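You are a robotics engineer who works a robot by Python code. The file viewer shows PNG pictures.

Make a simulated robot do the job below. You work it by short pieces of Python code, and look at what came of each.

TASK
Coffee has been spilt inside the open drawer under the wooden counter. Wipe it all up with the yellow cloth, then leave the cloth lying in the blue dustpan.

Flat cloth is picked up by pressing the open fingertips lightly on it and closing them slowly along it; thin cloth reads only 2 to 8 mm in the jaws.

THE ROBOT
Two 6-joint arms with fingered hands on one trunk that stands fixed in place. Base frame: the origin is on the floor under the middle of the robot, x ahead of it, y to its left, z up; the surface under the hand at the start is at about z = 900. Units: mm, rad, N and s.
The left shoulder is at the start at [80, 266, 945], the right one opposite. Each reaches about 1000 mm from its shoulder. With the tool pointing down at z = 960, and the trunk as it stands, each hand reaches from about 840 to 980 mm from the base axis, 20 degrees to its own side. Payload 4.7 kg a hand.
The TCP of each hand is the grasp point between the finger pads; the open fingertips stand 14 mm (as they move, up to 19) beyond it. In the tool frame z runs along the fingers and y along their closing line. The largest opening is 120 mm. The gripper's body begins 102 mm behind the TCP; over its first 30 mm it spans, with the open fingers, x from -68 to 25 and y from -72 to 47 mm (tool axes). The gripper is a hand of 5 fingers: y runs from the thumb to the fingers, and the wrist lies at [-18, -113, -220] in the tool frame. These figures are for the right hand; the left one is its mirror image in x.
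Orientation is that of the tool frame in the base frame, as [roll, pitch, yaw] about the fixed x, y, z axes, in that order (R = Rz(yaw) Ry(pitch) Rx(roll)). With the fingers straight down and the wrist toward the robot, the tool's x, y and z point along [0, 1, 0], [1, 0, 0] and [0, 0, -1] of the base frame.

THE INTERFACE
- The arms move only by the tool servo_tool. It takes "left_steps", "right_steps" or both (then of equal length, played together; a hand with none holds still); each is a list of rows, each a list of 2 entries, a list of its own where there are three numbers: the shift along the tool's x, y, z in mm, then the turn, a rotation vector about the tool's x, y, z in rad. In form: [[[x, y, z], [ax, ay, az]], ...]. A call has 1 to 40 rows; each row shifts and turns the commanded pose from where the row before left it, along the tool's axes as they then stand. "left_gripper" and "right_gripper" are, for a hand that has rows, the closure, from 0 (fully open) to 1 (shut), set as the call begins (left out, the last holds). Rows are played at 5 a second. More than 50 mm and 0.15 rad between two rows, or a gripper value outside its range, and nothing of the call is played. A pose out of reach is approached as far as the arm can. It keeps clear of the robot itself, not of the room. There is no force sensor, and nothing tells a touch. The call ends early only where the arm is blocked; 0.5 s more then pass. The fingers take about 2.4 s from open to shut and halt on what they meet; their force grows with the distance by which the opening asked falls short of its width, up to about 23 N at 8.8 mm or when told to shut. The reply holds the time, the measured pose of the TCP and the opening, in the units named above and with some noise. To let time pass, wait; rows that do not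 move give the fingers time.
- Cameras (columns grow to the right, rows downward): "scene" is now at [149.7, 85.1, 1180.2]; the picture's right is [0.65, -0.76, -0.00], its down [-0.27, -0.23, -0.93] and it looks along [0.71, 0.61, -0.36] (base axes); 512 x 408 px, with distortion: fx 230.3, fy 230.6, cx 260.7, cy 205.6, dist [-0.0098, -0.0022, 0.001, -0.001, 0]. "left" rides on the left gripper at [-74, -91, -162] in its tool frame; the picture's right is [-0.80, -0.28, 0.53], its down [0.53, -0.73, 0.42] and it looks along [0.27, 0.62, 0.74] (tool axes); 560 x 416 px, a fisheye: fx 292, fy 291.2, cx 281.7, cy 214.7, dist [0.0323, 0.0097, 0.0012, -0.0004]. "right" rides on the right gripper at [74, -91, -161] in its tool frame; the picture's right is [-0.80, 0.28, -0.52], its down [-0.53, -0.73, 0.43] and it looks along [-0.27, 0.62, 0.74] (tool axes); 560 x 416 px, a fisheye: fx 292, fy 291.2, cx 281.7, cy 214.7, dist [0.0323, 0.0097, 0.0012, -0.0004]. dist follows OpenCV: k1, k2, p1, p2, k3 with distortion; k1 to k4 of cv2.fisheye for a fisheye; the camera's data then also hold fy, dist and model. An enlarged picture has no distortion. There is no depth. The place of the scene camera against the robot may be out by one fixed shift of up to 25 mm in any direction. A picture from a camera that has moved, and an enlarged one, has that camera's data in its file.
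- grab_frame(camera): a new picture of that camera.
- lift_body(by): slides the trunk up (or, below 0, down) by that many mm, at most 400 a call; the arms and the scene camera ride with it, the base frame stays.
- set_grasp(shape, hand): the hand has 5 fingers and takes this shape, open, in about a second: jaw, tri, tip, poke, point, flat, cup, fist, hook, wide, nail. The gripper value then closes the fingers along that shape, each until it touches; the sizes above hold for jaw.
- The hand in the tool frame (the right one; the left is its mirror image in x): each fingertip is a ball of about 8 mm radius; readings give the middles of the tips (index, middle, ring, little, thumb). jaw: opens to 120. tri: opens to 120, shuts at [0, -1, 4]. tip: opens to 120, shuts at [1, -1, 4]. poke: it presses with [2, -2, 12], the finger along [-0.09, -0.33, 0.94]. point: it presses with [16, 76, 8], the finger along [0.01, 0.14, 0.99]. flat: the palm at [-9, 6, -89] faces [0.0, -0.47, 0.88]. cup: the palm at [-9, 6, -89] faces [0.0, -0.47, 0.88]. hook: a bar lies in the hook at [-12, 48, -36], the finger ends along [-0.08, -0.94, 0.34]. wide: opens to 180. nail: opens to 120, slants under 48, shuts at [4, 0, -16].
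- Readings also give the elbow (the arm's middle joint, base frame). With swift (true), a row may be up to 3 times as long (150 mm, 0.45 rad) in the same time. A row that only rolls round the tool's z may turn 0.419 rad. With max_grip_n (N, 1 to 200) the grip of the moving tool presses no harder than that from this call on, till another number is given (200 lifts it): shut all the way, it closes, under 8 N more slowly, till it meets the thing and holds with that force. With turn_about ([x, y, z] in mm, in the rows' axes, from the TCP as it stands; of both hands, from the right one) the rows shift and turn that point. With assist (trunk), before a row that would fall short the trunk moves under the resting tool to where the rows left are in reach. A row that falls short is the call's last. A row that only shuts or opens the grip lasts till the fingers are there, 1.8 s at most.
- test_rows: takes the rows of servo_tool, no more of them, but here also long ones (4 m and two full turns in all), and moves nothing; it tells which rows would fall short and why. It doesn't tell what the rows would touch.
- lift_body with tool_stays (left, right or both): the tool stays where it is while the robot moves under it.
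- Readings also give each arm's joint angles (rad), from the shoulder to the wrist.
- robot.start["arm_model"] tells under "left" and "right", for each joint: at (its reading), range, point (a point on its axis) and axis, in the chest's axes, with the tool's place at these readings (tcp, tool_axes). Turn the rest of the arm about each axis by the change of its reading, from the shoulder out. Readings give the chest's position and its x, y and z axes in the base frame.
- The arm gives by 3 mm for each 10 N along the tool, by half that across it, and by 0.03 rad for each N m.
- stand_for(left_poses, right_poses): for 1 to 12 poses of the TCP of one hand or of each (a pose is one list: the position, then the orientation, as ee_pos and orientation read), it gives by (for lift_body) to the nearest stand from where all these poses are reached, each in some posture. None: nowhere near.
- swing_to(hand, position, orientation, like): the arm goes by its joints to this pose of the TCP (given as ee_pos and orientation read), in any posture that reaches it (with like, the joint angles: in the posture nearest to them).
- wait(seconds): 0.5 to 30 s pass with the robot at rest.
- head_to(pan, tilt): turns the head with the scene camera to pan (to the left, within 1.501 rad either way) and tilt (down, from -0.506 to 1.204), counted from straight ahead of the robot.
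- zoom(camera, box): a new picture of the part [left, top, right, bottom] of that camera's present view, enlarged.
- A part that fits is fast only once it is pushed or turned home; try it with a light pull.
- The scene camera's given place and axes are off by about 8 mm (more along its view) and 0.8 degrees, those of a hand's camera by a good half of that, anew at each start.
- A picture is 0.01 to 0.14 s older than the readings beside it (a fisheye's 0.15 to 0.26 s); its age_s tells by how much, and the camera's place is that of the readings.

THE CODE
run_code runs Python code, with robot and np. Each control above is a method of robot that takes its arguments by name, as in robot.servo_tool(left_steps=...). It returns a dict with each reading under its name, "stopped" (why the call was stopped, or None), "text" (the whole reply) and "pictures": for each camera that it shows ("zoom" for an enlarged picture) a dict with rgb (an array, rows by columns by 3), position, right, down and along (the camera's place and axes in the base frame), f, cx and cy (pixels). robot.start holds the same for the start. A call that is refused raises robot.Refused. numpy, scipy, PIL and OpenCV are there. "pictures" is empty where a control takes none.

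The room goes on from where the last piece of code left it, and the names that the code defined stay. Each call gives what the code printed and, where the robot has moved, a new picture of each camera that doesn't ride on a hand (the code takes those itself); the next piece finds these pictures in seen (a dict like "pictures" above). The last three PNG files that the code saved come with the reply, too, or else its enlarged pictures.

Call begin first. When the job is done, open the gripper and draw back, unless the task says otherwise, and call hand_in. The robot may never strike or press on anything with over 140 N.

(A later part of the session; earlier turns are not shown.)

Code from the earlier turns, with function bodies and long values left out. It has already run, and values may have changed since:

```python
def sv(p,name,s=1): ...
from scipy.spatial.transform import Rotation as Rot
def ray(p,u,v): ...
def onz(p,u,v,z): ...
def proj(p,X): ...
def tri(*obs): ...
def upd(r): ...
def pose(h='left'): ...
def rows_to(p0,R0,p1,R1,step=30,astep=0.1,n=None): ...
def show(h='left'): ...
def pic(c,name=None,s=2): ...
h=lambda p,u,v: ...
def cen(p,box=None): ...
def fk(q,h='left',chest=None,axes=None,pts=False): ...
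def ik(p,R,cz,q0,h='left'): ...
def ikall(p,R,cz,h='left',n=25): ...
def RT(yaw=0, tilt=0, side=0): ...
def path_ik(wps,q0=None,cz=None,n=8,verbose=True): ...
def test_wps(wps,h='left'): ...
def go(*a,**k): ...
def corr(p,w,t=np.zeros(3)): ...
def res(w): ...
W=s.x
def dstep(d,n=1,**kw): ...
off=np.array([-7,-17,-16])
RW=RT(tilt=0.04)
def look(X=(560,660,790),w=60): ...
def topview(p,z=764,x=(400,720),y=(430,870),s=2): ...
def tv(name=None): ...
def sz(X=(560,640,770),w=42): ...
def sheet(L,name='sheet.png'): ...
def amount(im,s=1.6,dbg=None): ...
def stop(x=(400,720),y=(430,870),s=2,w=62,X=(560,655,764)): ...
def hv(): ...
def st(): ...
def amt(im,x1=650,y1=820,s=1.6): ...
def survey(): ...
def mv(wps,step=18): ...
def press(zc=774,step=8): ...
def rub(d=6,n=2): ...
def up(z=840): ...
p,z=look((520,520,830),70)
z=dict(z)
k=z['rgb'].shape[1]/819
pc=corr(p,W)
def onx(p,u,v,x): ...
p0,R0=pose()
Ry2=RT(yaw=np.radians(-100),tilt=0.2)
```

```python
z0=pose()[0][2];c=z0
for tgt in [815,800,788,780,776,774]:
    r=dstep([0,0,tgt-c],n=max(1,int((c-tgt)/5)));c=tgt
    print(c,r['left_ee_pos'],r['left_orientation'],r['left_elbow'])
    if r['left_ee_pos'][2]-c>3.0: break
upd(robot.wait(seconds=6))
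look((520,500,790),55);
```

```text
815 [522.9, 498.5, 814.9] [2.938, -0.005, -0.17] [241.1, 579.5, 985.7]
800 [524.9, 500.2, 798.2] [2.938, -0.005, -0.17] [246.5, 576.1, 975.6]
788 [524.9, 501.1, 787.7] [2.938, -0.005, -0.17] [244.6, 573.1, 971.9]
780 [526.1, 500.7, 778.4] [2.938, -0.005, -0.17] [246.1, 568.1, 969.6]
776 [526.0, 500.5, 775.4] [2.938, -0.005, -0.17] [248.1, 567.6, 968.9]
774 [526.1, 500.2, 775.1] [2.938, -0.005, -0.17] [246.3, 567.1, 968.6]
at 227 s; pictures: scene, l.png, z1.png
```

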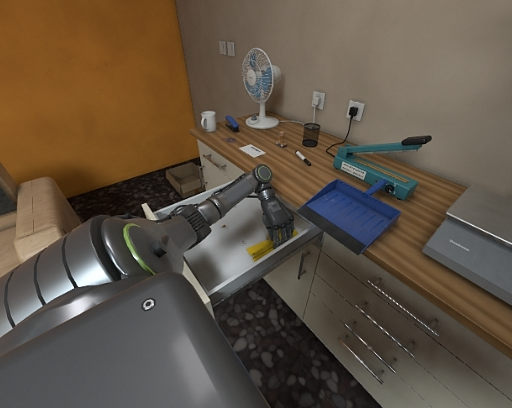

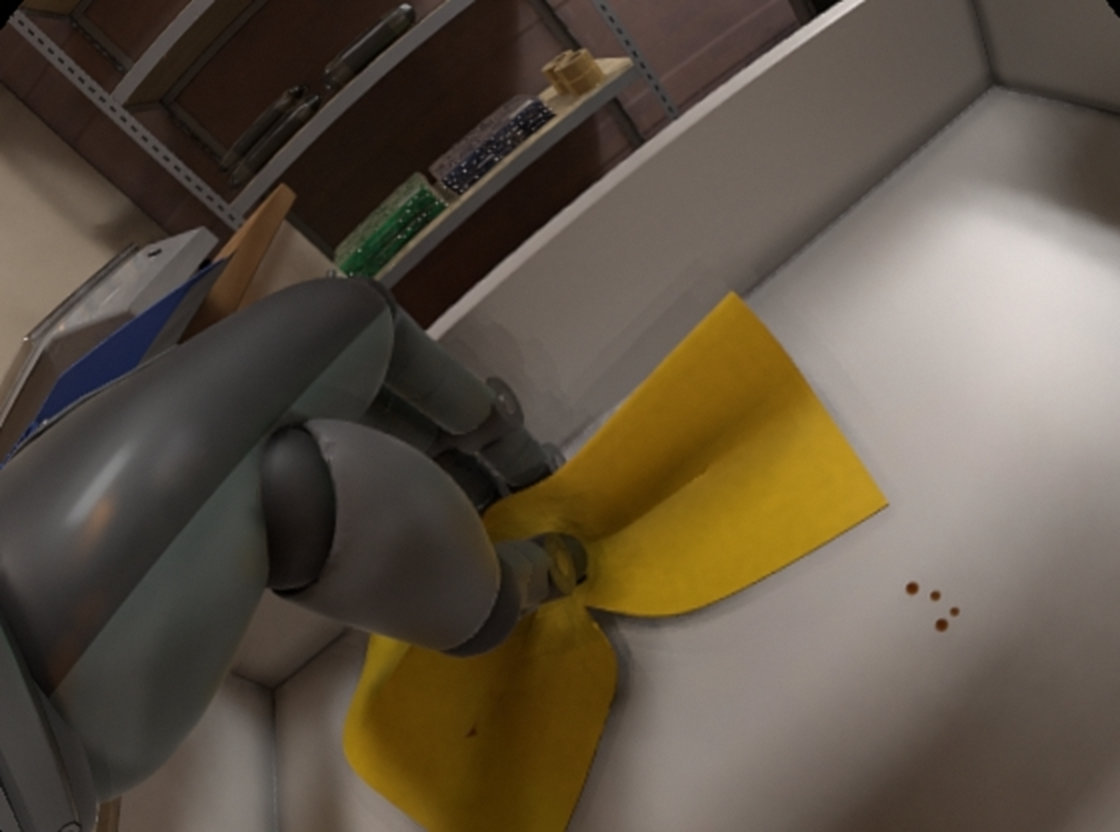

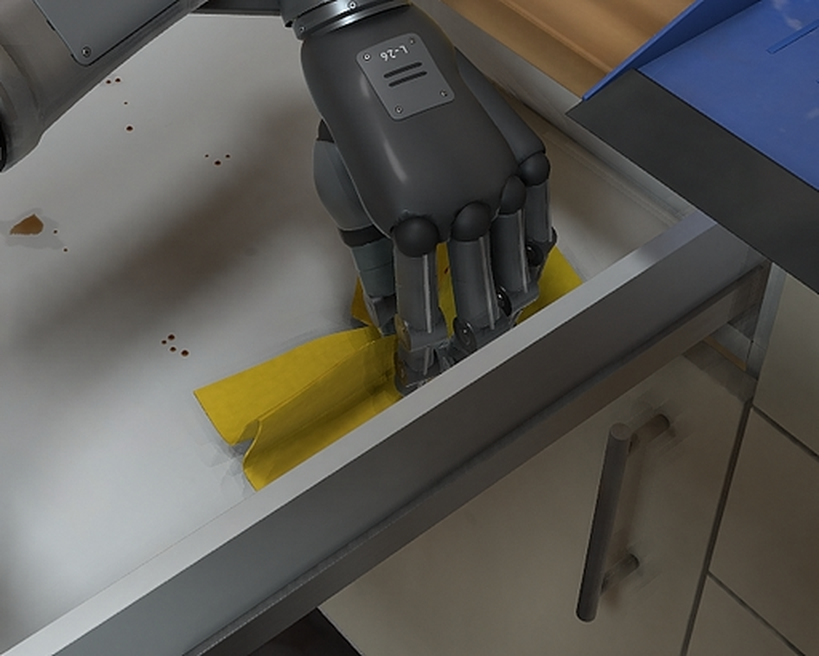

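```python
def slide(d,dyaw=0,step=3):
    p0,R0=pose();R1=Rot.from_euler('z',dyaw)*R0
    rows=rows_to(p0,R0,p0+np.array(d,float),R1,step,0.02)
    t=robot.test_rows(left_steps=rows[:40])['text']
    if 'every row is in reach' not in t: print(t);raise RuntimeError
    for i in range(0,len(rows),40):
        r=upd(robot.servo_tool(left_steps=rows[i:i+40]))
        if r.get('stopped') or 'out of reach' in r['text']: print(r['text']);break
    show()
dstep([0,0,-1.5])
slide([0,45,0],0,2)
slide([-10,75,0],0.25,3)
upd(robot.wait(seconds=3))
up(850)
mv([([500,640,870],RT(yaw=-0.7,tilt=0.1)),([520,700,890],RW),([540,760,930],RW)])
robot.wait(seconds=0.5)
im=survey()
```

```text
left [525.3, 545.1, 775.6] [2.935, -0.007, -0.169] open 0.3 q [0.433, 0.857, 0.0, 0.991, 1.588, -1.925, -1.888] elb [262.7, 575.3, 985.8] chest [3.8, 1.6, 1219.5] t 233.1
left [516.9, 620.9, 775.1] [2.938, 0.0, 0.077] open 0.3 q [0.405, 0.96, 0.0, 0.826, 1.679, -1.813, -1.897] elb [240.0, 601.8, 1014.9] chest [4.0, 2.0, 1219.5] t 239.1
left [514.3, 619.8, 849.6] [2.941, 0.001, 0.079] open 0.2 q [0.379, 1.058, 0.0, 1.007, 1.806, -1.831, -1.728] elb [224.1, 626.4, 1046.6] chest [5.1, 3.1, 1220.1] t 244.8
left [501.7, 639.7, 870.9] [3.04, -0.005, 0.872] open 0.2 q [-0.075, 1.328, 0.0, 1.52, 1.932, -0.986, -0.983] elb [83.6, 679.8, 1117.7] chest [5.0, 3.7, 1220.8] t 247.2
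left [518.6, 699.4, 889.6] [3.102, 0.006, 1.575] open 0.3 q [-0.161, 1.435, 0.0, 1.642, 1.405, -0.738, 0.038] elb [70.6, 689.5, 1161.2] chest [4.9, 3.8, 1220.8] t 249.3
left [537.7, 762.1, 929.4] [3.106, -0.003, 1.57] open 0.3 q [-0.03, 1.45, 0.0, 1.417, 1.585, -0.85, -0.215] elb [98.0, 689.3, 1169.7] chest [5.1, 4.0, 1220.8] t 250.8
at 251 s; pictures: scene, top.png, z1.png, top2.png
```

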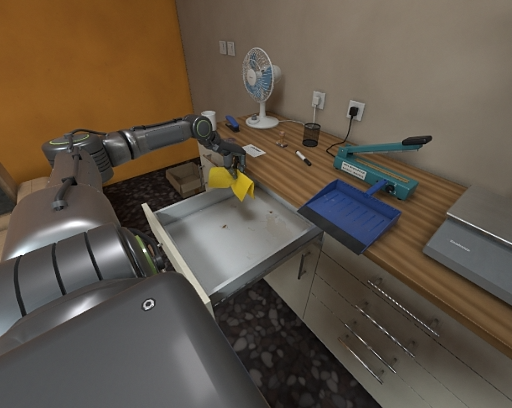

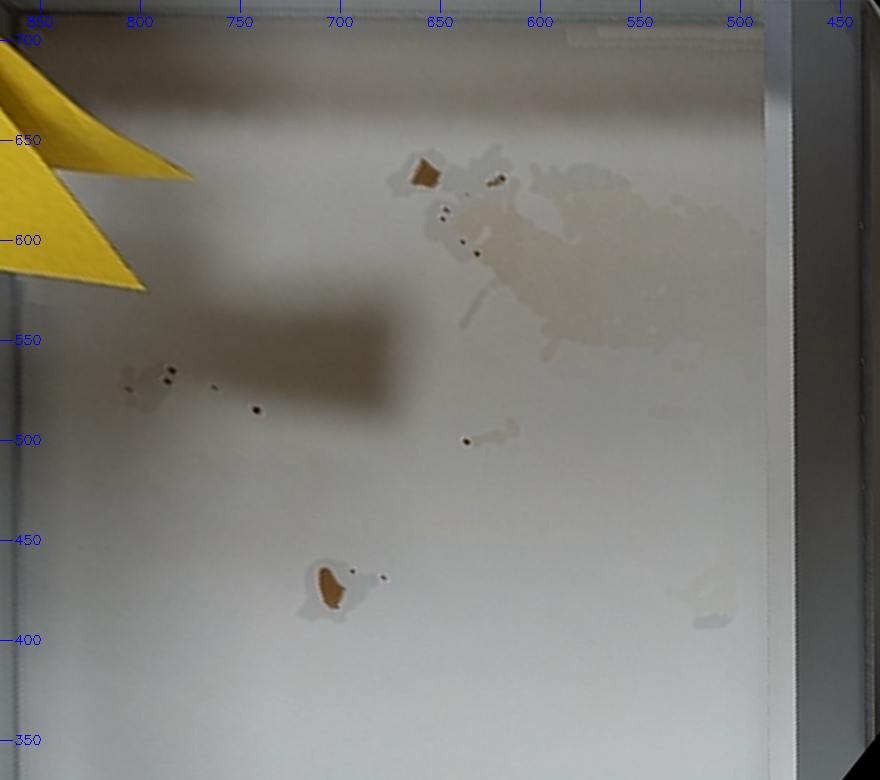

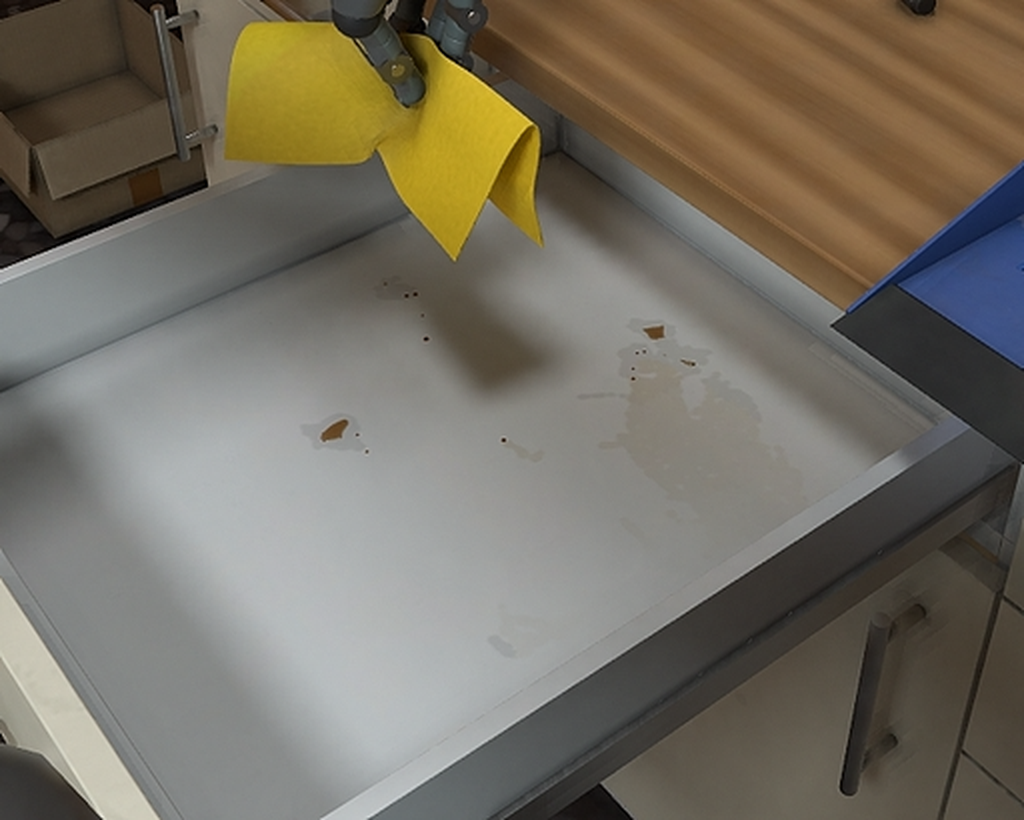

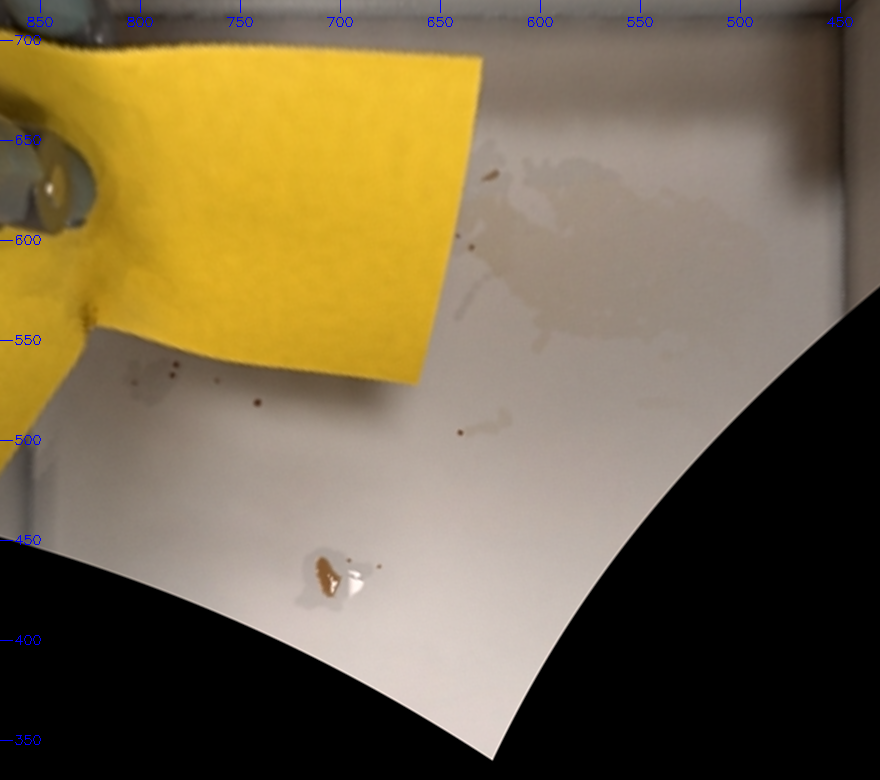

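```python
for yaw in (0.5,0.7):
  for tilt in (0.05,0.14):
    print('yaw',yaw,'tilt',tilt)
    Rp=RT(yaw=yaw,tilt=tilt)
    w=[([520,700,880],RW),([510,690,840],Rp),([585,700,826],Rp),([585,700,776],Rp),([520,700,776],Rp)]
    print(test_wps(w).split('\n')[0]);path_ik(w,n=1)
```

```text
yaw 0.5 tilt 0.05
every row is in reach
[520. 700. 880.] [-0.13  1.38  0.    1.62  1.37 -0.77  0.01] 0.0 [  74.  689. 1139.]
[510. 690. 840.] [-0.13  1.25  0.    1.8   0.73 -1.    0.84] 0.0 [  67.  674. 1082.]
[585. 700. 826.] [ 0.11  1.07  0.    1.58  0.69 -1.09  0.61] 0.0 [ 141.  640. 1019.]
[585. 700. 776.] [ 0.11  0.98  0.    1.5   0.62 -1.03  0.56] 0.0 [142. 621. 987.]
[520. 700. 776.] [-0.08  1.08  0.    1.66  0.65 -0.96  0.7 ] 0.0 [  76.  646. 1018.]
yaw 0.5 tilt 0.14
every row is in reach
[520. 700. 880.] [-0.13  1.38  0.    1.62  1.37 -0.77  0.01] 0.0 [  74.  689. 1139.]
[510. 690. 840.] [-0.18  1.24  0.    1.84  0.6  -0.93  0.93] 0.0 [  53.  673. 1081.]
[585. 700. 826.] [ 0.06  1.06  0.    1.63  0.6  -1.01  0.69] 0.0 [ 124.  641. 1016.]
[585. 700. 776.] [ 0.06  0.97  0.    1.55  0.54 -0.94  0.63] 0.0 [124. 620. 982.]
[520. 700. 776.] [-0.13  1.07  0.    1.7   0.54 -0.88  0.78] 0.0 [  60.  644. 1014.]
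yaw 0.7 tilt 0.05
every row is in reach
[520. 700. 880.] [-0.13  1.38  0.    1.62  1.37 -0.77  0.01] 0.0 [  74.  689. 1139.]
[510. 690. 840.] [-0.08  1.19  0.    1.84  0.6  -1.19  1.03] 0.0 [  79.  666. 1061.]
[585. 700. 826.] [ 0.15  1.02  0.    1.61  0.53 -1.23  0.82] 0.0 [ 153.  630. 1006.]
[585. 700. 776.] [ 0.13  0.94  0.    1.53  0.46 -1.16  0.79] 0.0 [152. 610. 975.]
[520. 700. 776.] [-0.05  1.04  0.    1.7   0.5  -1.12  0.91] 0.0 [  86.  636. 1002.]
yaw 0.7 tilt 0.14
every row is in reach
[520. 700. 880.] [-0.13  1.38  0.    1.62  1.37 -0.77  0.01] 0.0 [  74.  689. 1139.]
[510. 690. 840.] [-0.13  1.18  0.    1.88  0.48 -1.15  1.1 ] 0.0 [  66.  663. 1055.]
[585. 700. 826.] [ 0.1   1.01  0.    1.66  0.43 -1.18  0.88] 0.0 [138. 629. 998.]
[585. 700. 776.] [ 0.09  0.92  0.    1.58  0.36 -1.1   0.85] 0.0 [137. 608. 967.]
[520. 700. 776.] [-0.09  1.02  0.    1.74  0.38 -1.07  0.98] 0.0 [ 72. 632. 995.]
at 251 s; pictures: scene
```

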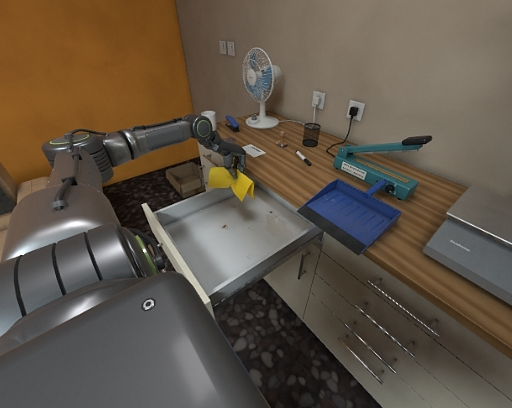

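```python
Rp=RT(yaw=0.8,tilt=0.14)
mv([([520,700,880],RW),([505,695,845],Rp),([530,695,830],Rp)],step=15)
mv([([587,695,827],Rp)],step=10)
look((600,670,800),55);
```

```text
left [521.7, 698.6, 878.6] [3.1, 0.0, 1.57] open 0.3 q [-0.14, 1.395, 0.0, 1.634, 1.365, -0.757, 0.031] elb [69.4, 688.2, 1144.6] chest [4.8, 3.8, 1220.8] t 253.2
left [506.7, 695.0, 844.5] [2.997, 0.001, 2.369] open 0.0 q [-0.117, 1.182, 0.0, 1.908, 0.443, -1.237, 1.196] elb [67.0, 662.9, 1056.6] chest [4.7, 3.5, 1220.8] t 255.6
left [530.5, 694.5, 831.8] [3.003, 0.001, 2.368] open 0.0 q [-0.038, 1.096, 0.0, 1.838, 0.414, -1.258, 1.108] elb [88.2, 642.9, 1027.9] chest [4.8, 3.5, 1220.8] t 256.7
left [587.1, 694.5, 827.6] [3.006, 0.003, 2.375] open 0.0 q [0.127, 0.983, 0.0, 1.691, 0.363, -1.29, 0.977] elb [149.4, 619.1, 990.3] chest [5.3, 3.4, 1220.8] t 259.0
at 260 s; pictures: scene, l.png, z1.png
```

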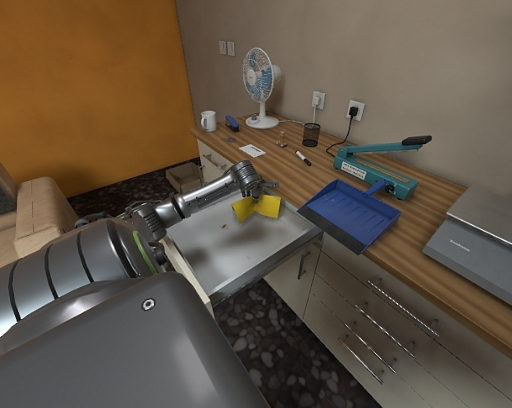

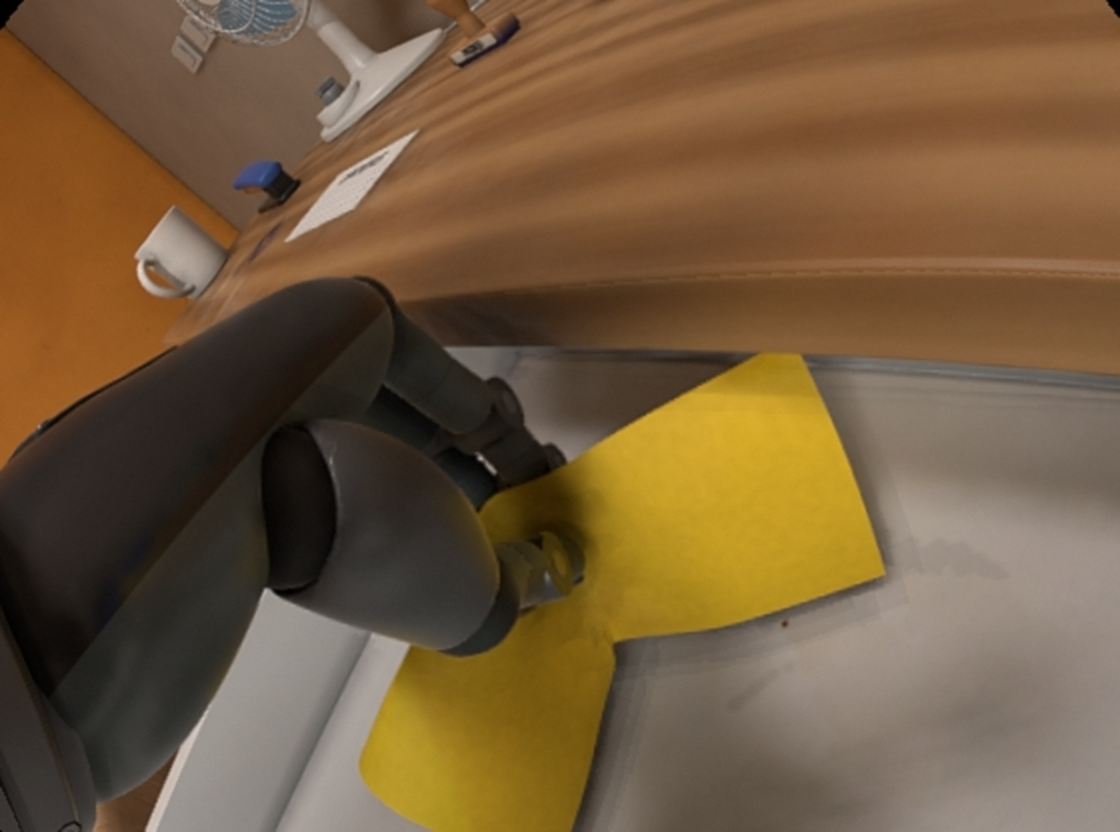

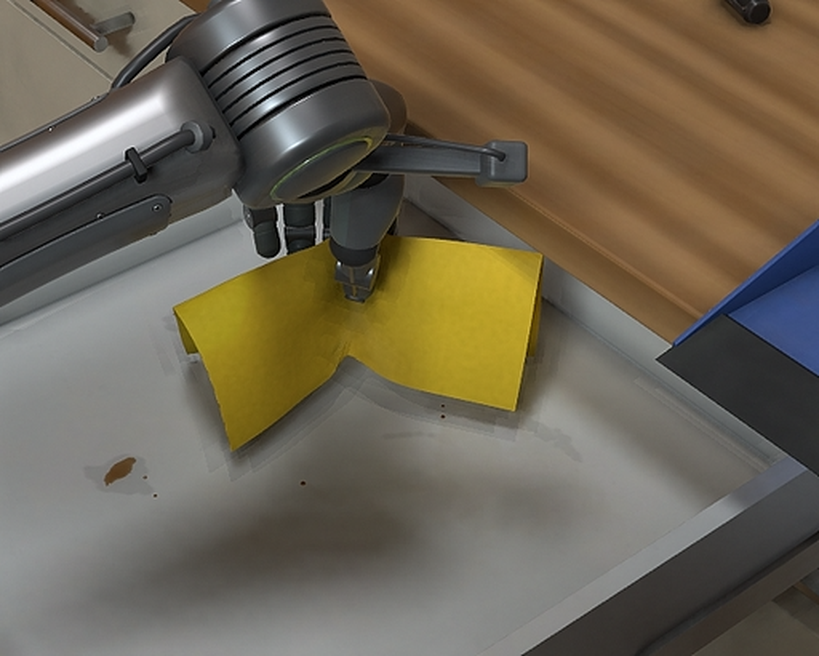

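```python
def press2(steps=(815,800,788,780,776,774,772.5)):
    c=pose()[0][2]
    for tgt in steps:
        if tgt>=c: continue
        r=dstep([0,0,tgt-c],n=max(1,int((c-tgt)/5)));c=tgt
        if r['left_ee_pos'][2]-c>2.3: break
    print('cmd',c);show()
press2()
upd(robot.wait(seconds=6))
look((600,670,780),55)
slide([-30,0,0],0,2)
slide([-70,-10,0],0,3)
upd(robot.wait(seconds=2))
up(850)
mv([([520,700,890],RW),([540,760,930],RW)])
robot.wait(seconds=0.5)
im=survey()
```

```text
cmd 774
left [586.3, 695.7, 777.2] [3.004, 0.0, 2.377] open 0.0 q [0.112, 0.895, 0.0, 1.609, 0.283, -1.199, 0.948] elb [144.8, 597.4, 961.9] chest [3.2, 3.0, 1219.9] t 264.4
left [557.0, 694.5, 775.8] [3.003, 0.002, 2.374] open 0.0 q [0.033, 0.934, 0.0, 1.686, 0.298, -1.197, 1.002] elb [118.0, 610.0, 966.3] chest [3.3, 3.0, 1219.8] t 273.9
left [488.6, 685.4, 775.4] [3.001, 0.004, 2.373] open 0.0 q [-0.159, 1.023, 0.0, 1.862, 0.305, -1.18, 1.15] elb [47.9, 634.9, 997.2] chest [2.8, 2.9, 1219.9] t 279.1
left [484.7, 684.0, 850.5] [3.006, -0.002, 2.377] open 0.0 q [-0.176, 1.229, 0.0, 1.983, 0.454, -1.255, 1.274] elb [49.9, 671.0, 1079.1] chest [4.6, 2.8, 1221.3] t 283.9
left [520.5, 701.2, 887.6] [3.096, 0.004, 1.57] open 0.0 q [-0.155, 1.428, 0.0, 1.632, 1.408, -0.737, 0.021] elb [69.2, 691.0, 1155.8] chest [4.7, 3.2, 1221.3] t 287.3
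left [542.3, 759.3, 932.6] [3.106, 0.001, 1.569] open 0.0 q [-0.014, 1.447, 0.0, 1.415, 1.581, -0.862, -0.211] elb [101.6, 691.4, 1167.8] chest [4.2, 3.6, 1221.2] t 288.8
at 289 s; pictures: scene, top.png, z1.png, top2.png
```

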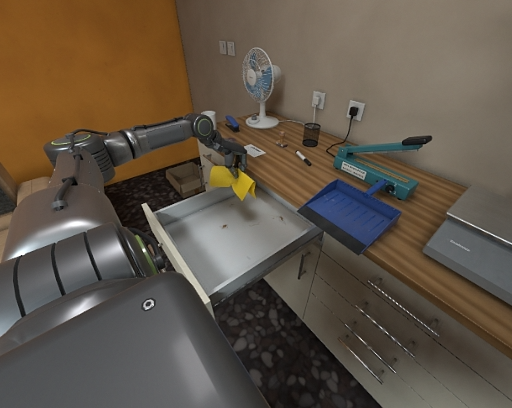

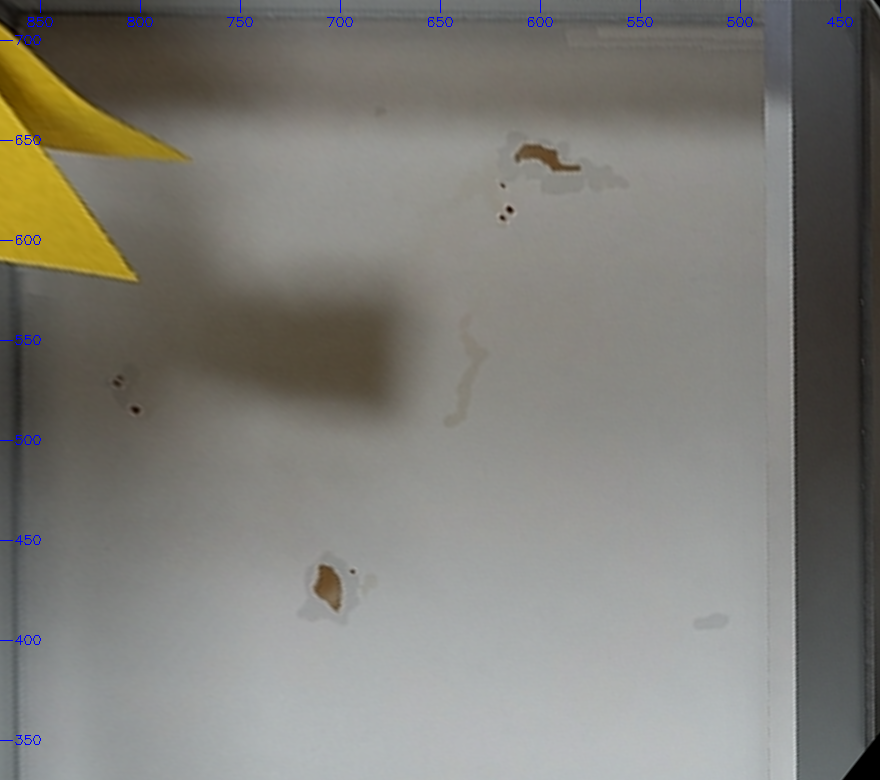

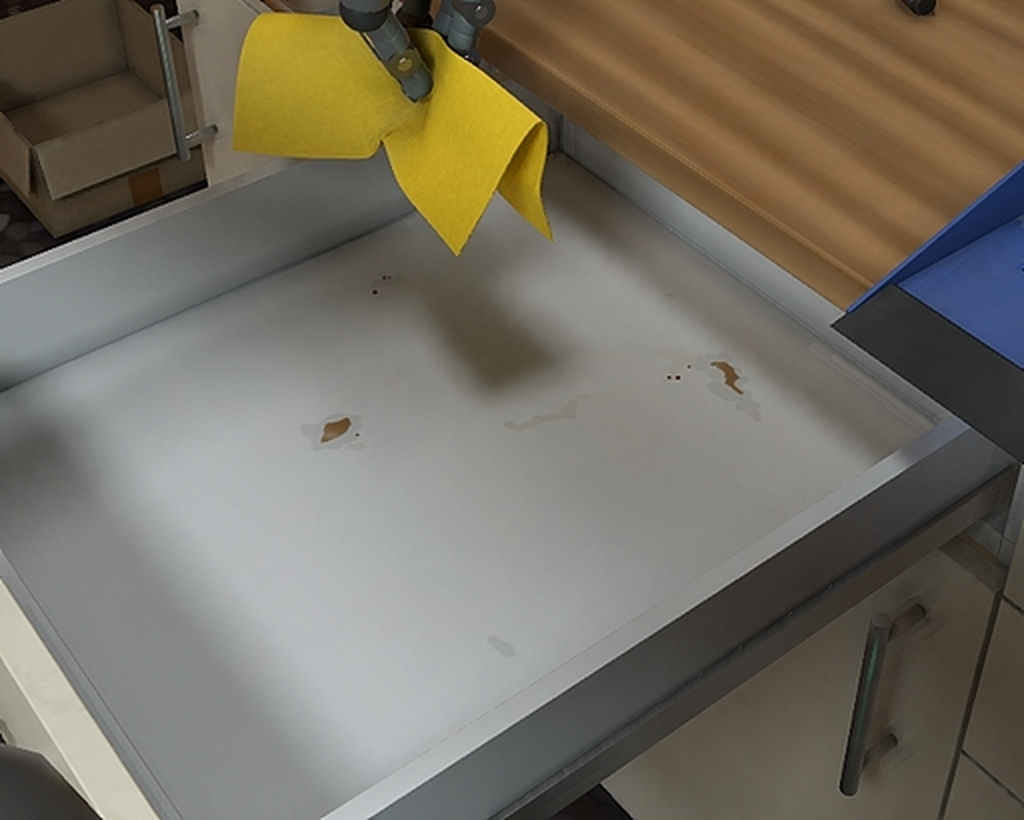

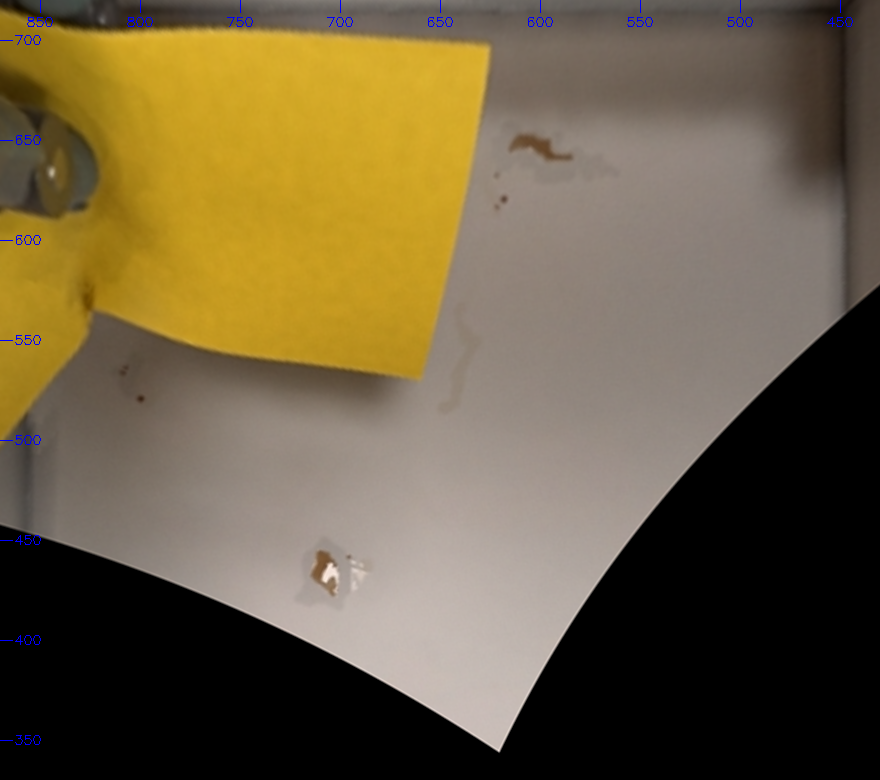

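```python
Rq=RT(yaw=0.85,tilt=0.1)
w=[([520,690,870],RW),([510,650,840],Rq),([586,643,827],Rq),([586,643,798],Rq),([546,600,798],Rq),([480,590,776],RT(yaw=0.35,tilt=0.1))]
print(test_wps(w).split('\n')[0])
for cz in (1221,1150,1080): print(cz);path_ik(w,n=1,cz=cz)
```

```text
every row is in reach
1221
[520. 690. 870.] [-0.13  1.36  0.    1.64  1.32 -0.78  0.04] 0.0 [  74.  686. 1127.]
[510. 650. 840.] [-0.03  1.06  0.    1.97  0.39 -1.44  1.18] 0.0 [  92.  641. 1011.]
[586. 643. 827.] [ 0.17  0.89  0.    1.77  0.29 -1.46  1.  ] 0.0 [167. 596. 961.]
[586. 643. 798.] [ 0.16  0.84  0.    1.73  0.24 -1.41  0.99] 0.0 [163. 583. 944.]
[546. 600. 798.] [ 0.07  0.81  0.    1.92  0.19 -1.52  1.04] 0.0 [132. 575. 928.]
[480. 590. 776.] [-0.22  1.01  0.    2.    0.48 -1.02  0.78] 0.0 [ 27. 629. 994.]
1150
[520. 690. 870.] [-0.18  1.56  0.    1.69  1.48 -0.72  0.1 ] 0.0 [  75.  697. 1142.]
[510. 650. 840.] [-0.    1.24  0.    2.04  0.56 -1.49  1.27] 0.0 [ 102.  672. 1011.]
[586. 643. 827.] [ 0.22  1.01  0.    1.85  0.41 -1.58  1.04] 0.0 [179. 624. 936.]
[586. 643. 798.] [ 0.2   0.96  0.    1.82  0.36 -1.53  1.03] 0.0 [174. 613. 916.]
[546. 600. 798.] [ 0.13  0.94  0.    2.01  0.33 -1.65  1.1 ] 0.0 [149. 611. 904.]
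[480. 590. 776.] [-0.23  1.22  0.    2.1   0.58 -1.05  0.94] 0.0 [  39.  670. 1003.]
1080
[520. 690. 870.] [-0.42  1.92  0.    1.68  1.92 -0.45 -0.03] 1.6 [ 100.  673. 1214.]
[510. 650. 840.] [-0.77  2.4   0.    2.03  0.69 -0.67  2.31] 0.0 [ 227.  581. 1321.]
[586. 643. 827.] [-0.9   2.57  0.    1.86  0.63 -0.46  2.51] 28.0 [ 288.  537. 1323.]
[586. 643. 798.] [-0.96  2.57  0.    1.86  0.47 -0.45  2.68] 39.4 [ 296.  541. 1309.]
[546. 600. 798.] [-0.91  2.57  0.    2.04  0.46 -0.6   2.71] 31.5 [ 289.  538. 1321.]
[480. 590. 776.] [-0.93  2.33  0.    2.13 -0.08 -0.6   2.56] 0.0 [ 226.  605. 1285.]
at 289 s; pictures: scene
```

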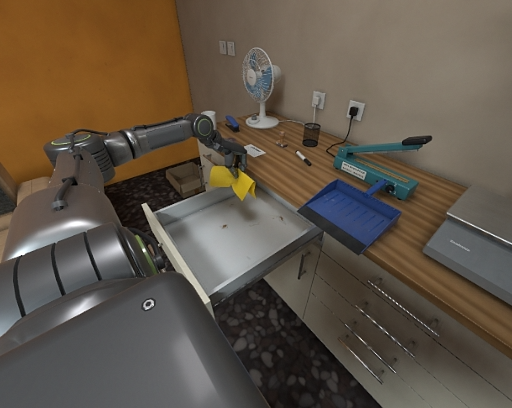

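```python
w2=w+[([500,640,840],RW),([432,710,835],RW),([432,710,776],RW),([525,790,835],RW),([525,790,776],RW)]
for cz in (1300,1340): print(cz);path_ik(w2,n=1,cz=cz)
```

```text
1300
[520. 690. 870.] [-0.09  1.17  0.    1.54  1.21 -0.79 -0.07] 0.0 [  76.  661. 1130.]
[510. 650. 840.] [-0.05  0.89  0.    1.84  0.24 -1.32  1.09] 0.0 [  83.  600. 1028.]
[586. 643. 827.] [ 0.14  0.76  0.    1.64  0.17 -1.31  0.97] 0.0 [158. 561. 999.]
[586. 643. 798.] [ 0.13  0.72  0.    1.58  0.13 -1.25  0.96] 0.0 [157. 548. 986.]
[546. 600. 798.] [ 0.04  0.68  0.    1.77  0.07 -1.34  1.  ] 0.0 [119. 535. 968.]
[480. 590. 776.] [-0.21  0.82  0.    1.84  0.4  -0.91  0.63] 0.0 [  21.  581. 1011.]
[500. 640. 840.] [-0.15  1.09  0.    1.68  1.03 -0.79  0.08] 0.0 [  54.  648. 1101.]
[432. 710. 835.] [-0.34  1.24  0.    1.59  1.35 -0.57 -0.16] 0.0 [   8.  670. 1164.]
[432. 710. 776.] [-0.28  1.09  0.    1.47  1.32 -0.59 -0.3 ] 0.0 [  13.  645. 1104.]
[525. 790. 835.] [ 0.06  1.12  0.    1.09  1.5  -0.81 -0.59] 0.0 [ 122.  651. 1114.]
[525. 790. 776.] [ 0.12  1.02  0.    0.93  1.51 -0.78 -0.75] 0.0 [ 143.  629. 1080.]
1340
[520. 690. 870.] [-0.07  1.08  0.    1.48  1.18 -0.78 -0.15] 0.0 [  80.  645. 1137.]
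[510. 650. 840.] [-0.06  0.81  0.    1.77  0.18 -1.24  1.06] 0.0 [  80.  578. 1044.]
[586. 643. 827.] [ 0.13  0.71  0.    1.56  0.11 -1.22  0.96] 0.0 [ 156.  543. 1022.]
[586. 643. 798.] [ 0.13  0.67  0.    1.49  0.08 -1.15  0.95] 0.0 [ 157.  530. 1011.]
[546. 600. 798.] [ 0.03  0.62  0.    1.68  0.02 -1.25  0.99] 0.0 [116. 516. 993.]
[480. 590. 776.] [-0.2   0.75  0.    1.74  0.37 -0.84  0.56] 0.0 [  23.  558. 1028.]
[500. 640. 840.] [-0.14  1.    0.    1.61  1.01 -0.78 -0.01] 0.0 [  56.  628. 1108.]
[432. 710. 835.] [-0.3   1.13  0.    1.51  1.33 -0.59 -0.25] 0.0 [  11.  654. 1162.]
[432. 710. 776.] [-0.23  1.    0.    1.37  1.33 -0.59 -0.42] 0.0 [  22.  627. 1111.]
[525. 790. 835.] [ 0.1   1.05  0.    0.99  1.5  -0.79 -0.69] 0.0 [ 135.  637. 1130.]
[525. 790. 776.] [ 0.17  0.95  0.    0.79  1.54 -0.76 -0.89] 0.0 [ 164.  613. 1102.]
at 289 s; pictures: none, as the robot has not moved
```

```python
upd(robot.head_to(pan=0.0,tilt=-0.45)); pic('scene','s.png')
upd(robot.head_to(pan=0.9,tilt=0.72));
```

```text
at 293 s; pictures: scene, s.png
```

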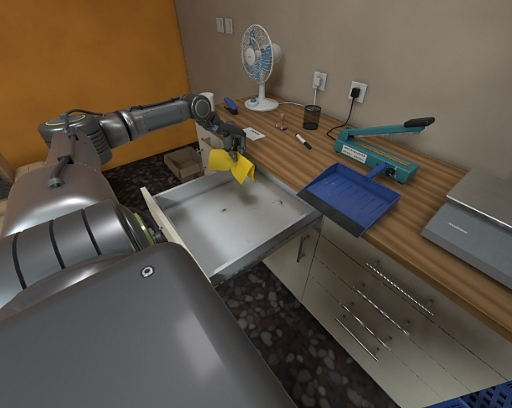

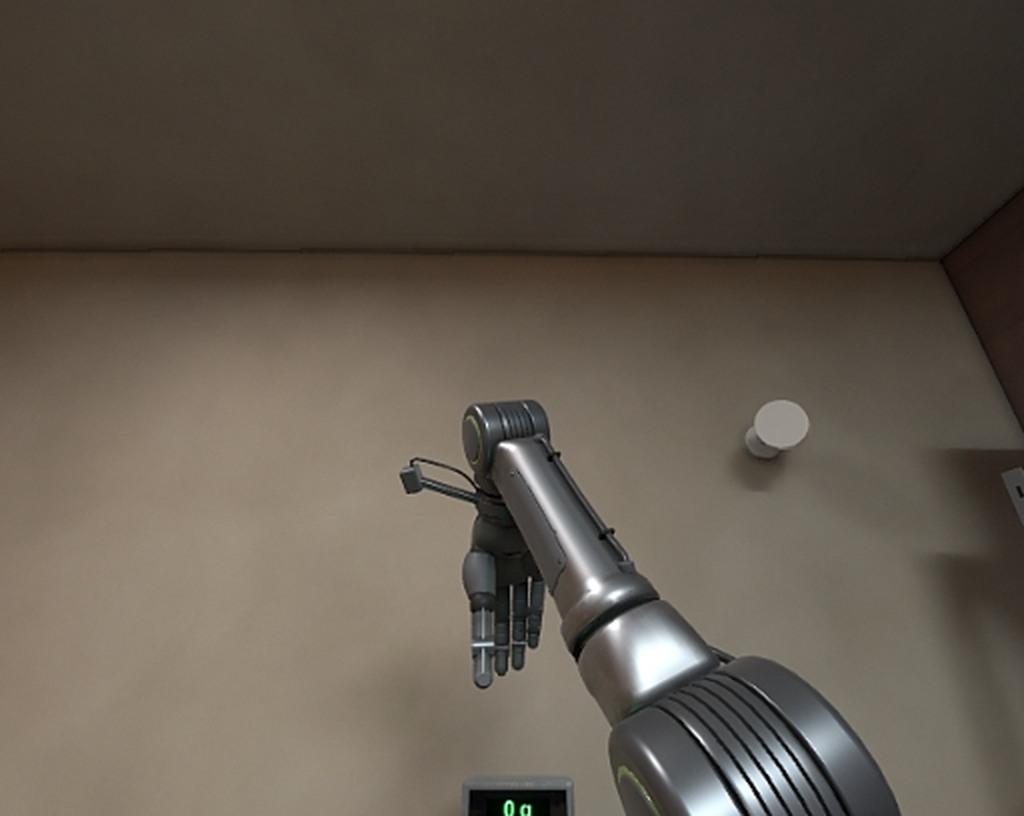

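```python
r=upd(robot.lift_body(by=110,tool_stays='left'));show()
mv([([520,690,870],RW),([510,650,842],Rq),([530,646,830],Rq)],step=15)
mv([([585,643,827],Rq)],step=10)
p,z=look((610,620,790),50)
```

```text
left [542.6, 759.5, 932.7] [3.104, 0.001, 1.569] open 0.0 q [0.019, 1.223, 0.0, 1.314, 1.428, -0.838, -0.321] elb [108.4, 669.0, 1189.4] chest [4.9, 4.5, 1329.3] t 295.2
left [516.9, 692.8, 870.8] [3.104, -0.001, 1.571] open 0.0 q [-0.094, 1.117, 0.0, 1.51, 1.194, -0.77, -0.117] elb [73.9, 652.8, 1142.3] chest [4.6, 4.2, 1329.4] t 297.1
left [510.3, 647.6, 841.2] [3.038, -0.002, 2.421] open 0.0 q [-0.061, 0.829, 0.0, 1.808, 0.183, -1.278, 1.075] elb [77.5, 579.8, 1040.1] chest [4.3, 3.6, 1330.2] t 299.5
left [530.6, 646.3, 829.3] [3.04, -0.004, 2.421] open 0.0 q [-0.01, 0.784, 0.0, 1.738, 0.154, -1.26, 1.035] elb [96.2, 568.8, 1030.1] chest [4.3, 3.7, 1330.2] t 301.1
left [587.7, 642.6, 827.4] [3.042, 0.008, 2.419] open 0.0 q [0.124, 0.726, 0.0, 1.597, 0.133, -1.244, 0.967] elb [151.8, 548.4, 1017.5] chest [4.6, 3.6, 1330.2] t 303.1
at 304 s; pictures: scene, l.png, z1.png
```

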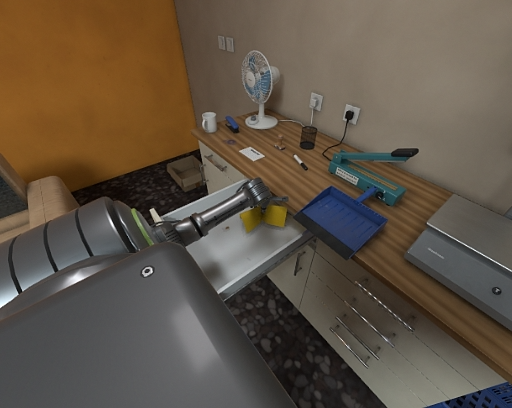

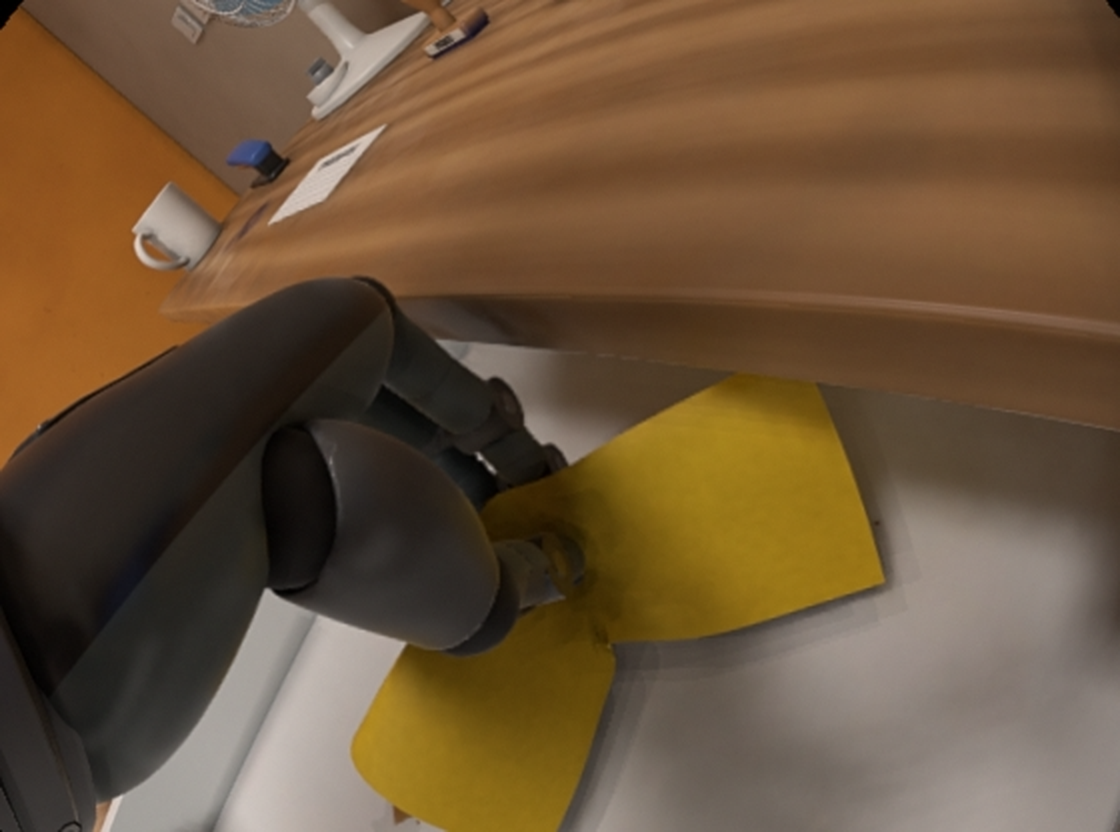

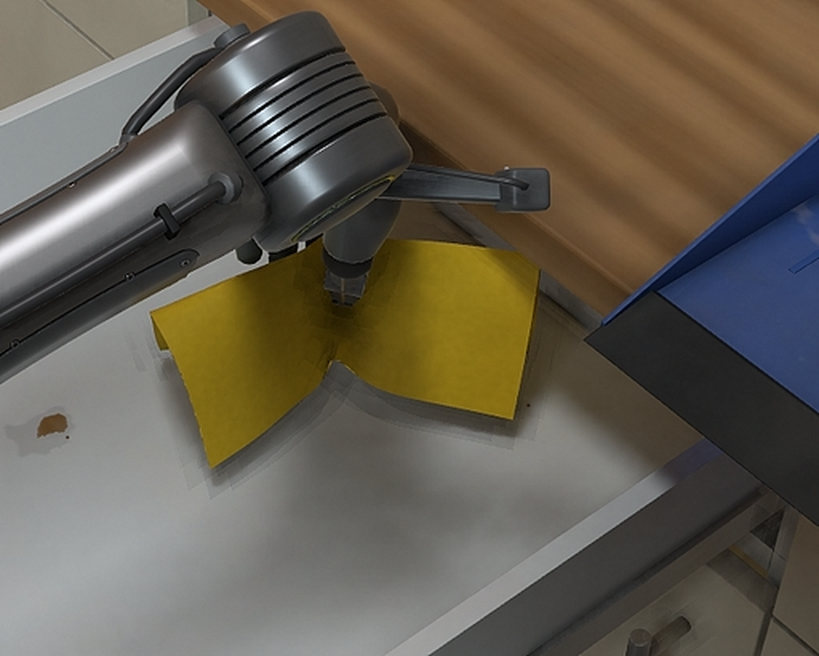

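```python
print(onz(corr(p,W),439,261,764))
dstep([-1,-3,-29],n=7);show()
slide([-38,-42,0],0,2)
p,z=look((580,590,780),50)
```

```text
[646.12 558.01 764.  ]
left [586.5, 639.5, 798.8] [3.042, 0.008, 2.419] open 0.0 q [0.117, 0.682, 0.0, 1.543, 0.091, -1.185, 0.963] elb [151.4, 533.1, 1005.3] chest [4.6, 3.5, 1330.2] t 305.7
left [549.4, 598.8, 799.0] [3.042, 0.008, 2.419] open 0.0 q [0.031, 0.637, 0.0, 1.717, 0.033, -1.274, 0.998] elb [114.0, 521.9, 987.8] chest [4.4, 3.3, 1330.2] t 312.0
at 313 s; pictures: scene, l.png, z1.png
```

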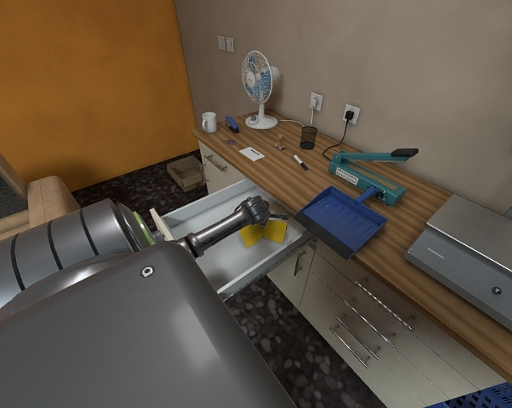

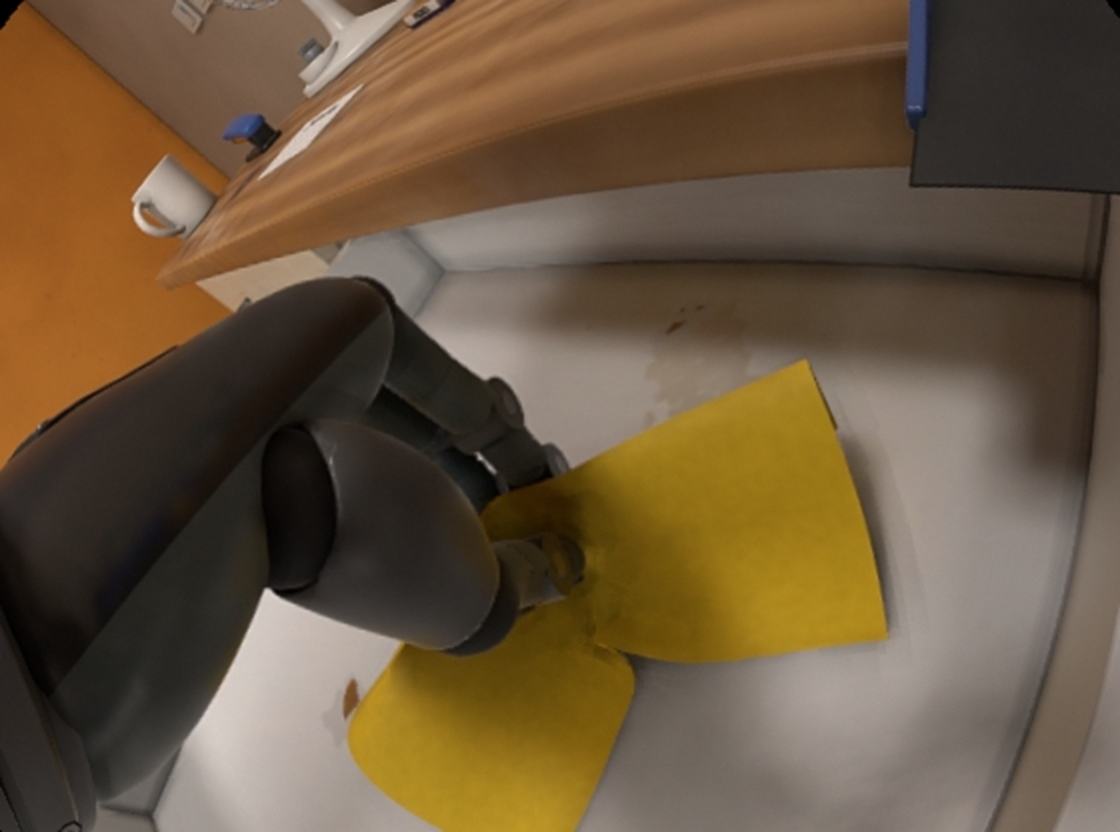

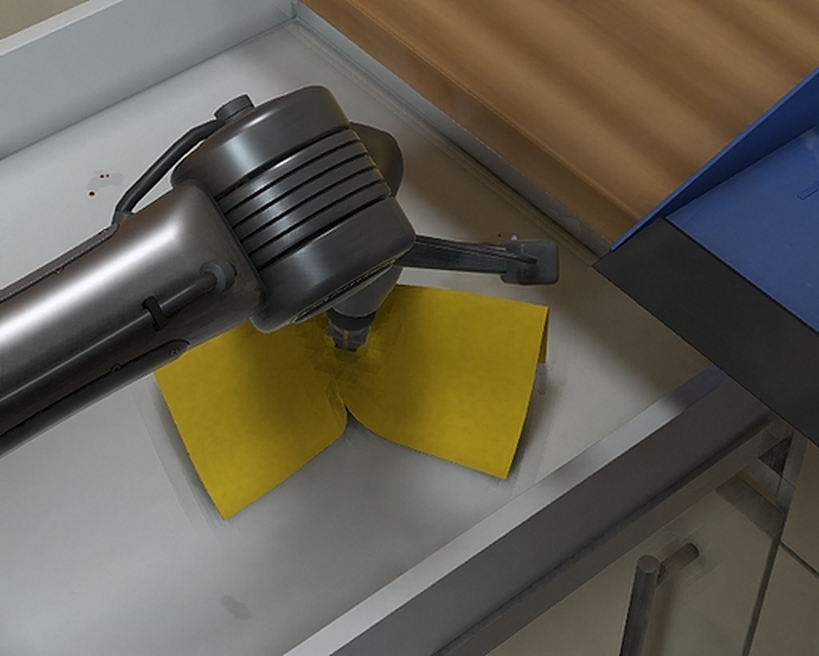

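```python
print([onz(corr(p,W),u/2,v/2,764) for u,v in [(675,327),(699,307)]])
slide([-30,-3,-10],-0.2,2)
slide([-30,0,-14],-0.25,2)
slide([-25,5,0],0,2)
upd(robot.wait(seconds=3))
up(842)
mv([([480,660,845],RW),([434,712,838],RW)])
press2()
upd(robot.wait(seconds=5))
rub(10,2)
up(845)
mv([([520,740,890],RW),([540,760,930],RW)])
robot.wait(seconds=0.5)
im=survey()
```

```text
[array([668.23, 623.32, 764.  ]), array([680.88, 615.31, 764.  ])]
left [519.2, 597.6, 788.0] [3.043, 0.001, 2.227] open 0.0 q [-0.075, 0.689, 0.0, 1.763, 0.145, -1.115, 0.866] elb [71.0, 540.6, 999.0] chest [4.1, 3.5, 1330.2] t 316.4
left [490.0, 597.0, 776.2] [3.039, 0.004, 1.967] open 0.0 q [-0.18, 0.761, 0.0, 1.758, 0.34, -0.883, 0.63] elb [31.3, 562.6, 1020.7] chest [4.0, 2.6, 1330.3] t 320.3
left [466.3, 600.1, 776.5] [3.04, 0.002, 1.968] open 0.0 q [-0.241, 0.791, 0.0, 1.792, 0.344, -0.853, 0.661] elb [6.1, 569.5, 1031.6] chest [4.0, 2.8, 1330.3] t 323.4
left [464.2, 601.0, 838.9] [3.041, 0.004, 1.967] open 0.0 q [-0.262, 0.929, 0.0, 1.937, 0.4, -0.956, 0.78] elb [5.4, 607.6, 1078.3] chest [5.0, 4.3, 1329.8] t 329.2
left [479.2, 660.9, 846.7] [3.105, 0.001, 1.571] open 0.0 q [-0.206, 1.094, 0.0, 1.635, 1.093, -0.719, -0.005] elb [37.3, 644.2, 1134.4] chest [5.2, 4.7, 1329.9] t 330.8
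left [435.3, 711.6, 837.6] [3.102, -0.002, 1.58] open 0.0 q [-0.318, 1.168, 0.0, 1.548, 1.307, -0.578, -0.188] elb [10.8, 659.5, 1167.7] chest [6.1, 4.1, 1330.5] t 332.6
cmd 774
left [434.0, 710.9, 777.7] [3.102, -0.002, 1.58] open 0.0 q [-0.251, 1.028, 0.0, 1.417, 1.304, -0.588, -0.356] elb [18.7, 631.1, 1113.4] chest [6.0, 3.7, 1330.5] t 337.8
left [435.5, 709.5, 777.0] [3.098, -0.001, 1.579] open 0.0 q [-0.246, 1.023, 0.0, 1.412, 1.306, -0.586, -0.361] elb [19.8, 631.4, 1110.5] chest [3.0, 2.9, 1329.6] t 347.3
left [434.4, 710.4, 844.1] [3.101, -0.004, 1.58] open 0.0 q [-0.325, 1.187, 0.0, 1.562, 1.311, -0.574, -0.171] elb [10.2, 658.2, 1176.3] chest [4.9, 5.5, 1330.5] t 350.2
left [521.5, 739.4, 892.5] [3.105, 0.0, 1.568] open 0.0 q [-0.056, 1.176, 0.0, 1.381, 1.367, -0.773, -0.278] elb [85.8, 661.3, 1164.1] chest [4.5, 4.8, 1329.8] t 351.9
left [539.8, 760.7, 930.6] [3.097, 0.006, 1.569] open 0.0 q [0.01, 1.223, 0.0, 1.306, 1.45, -0.826, -0.34] elb [106.6, 670.0, 1186.0] chest [4.4, 4.9, 1329.7] t 353.0
at 354 s; pictures: scene, top.png, z1.png, top2.png
```

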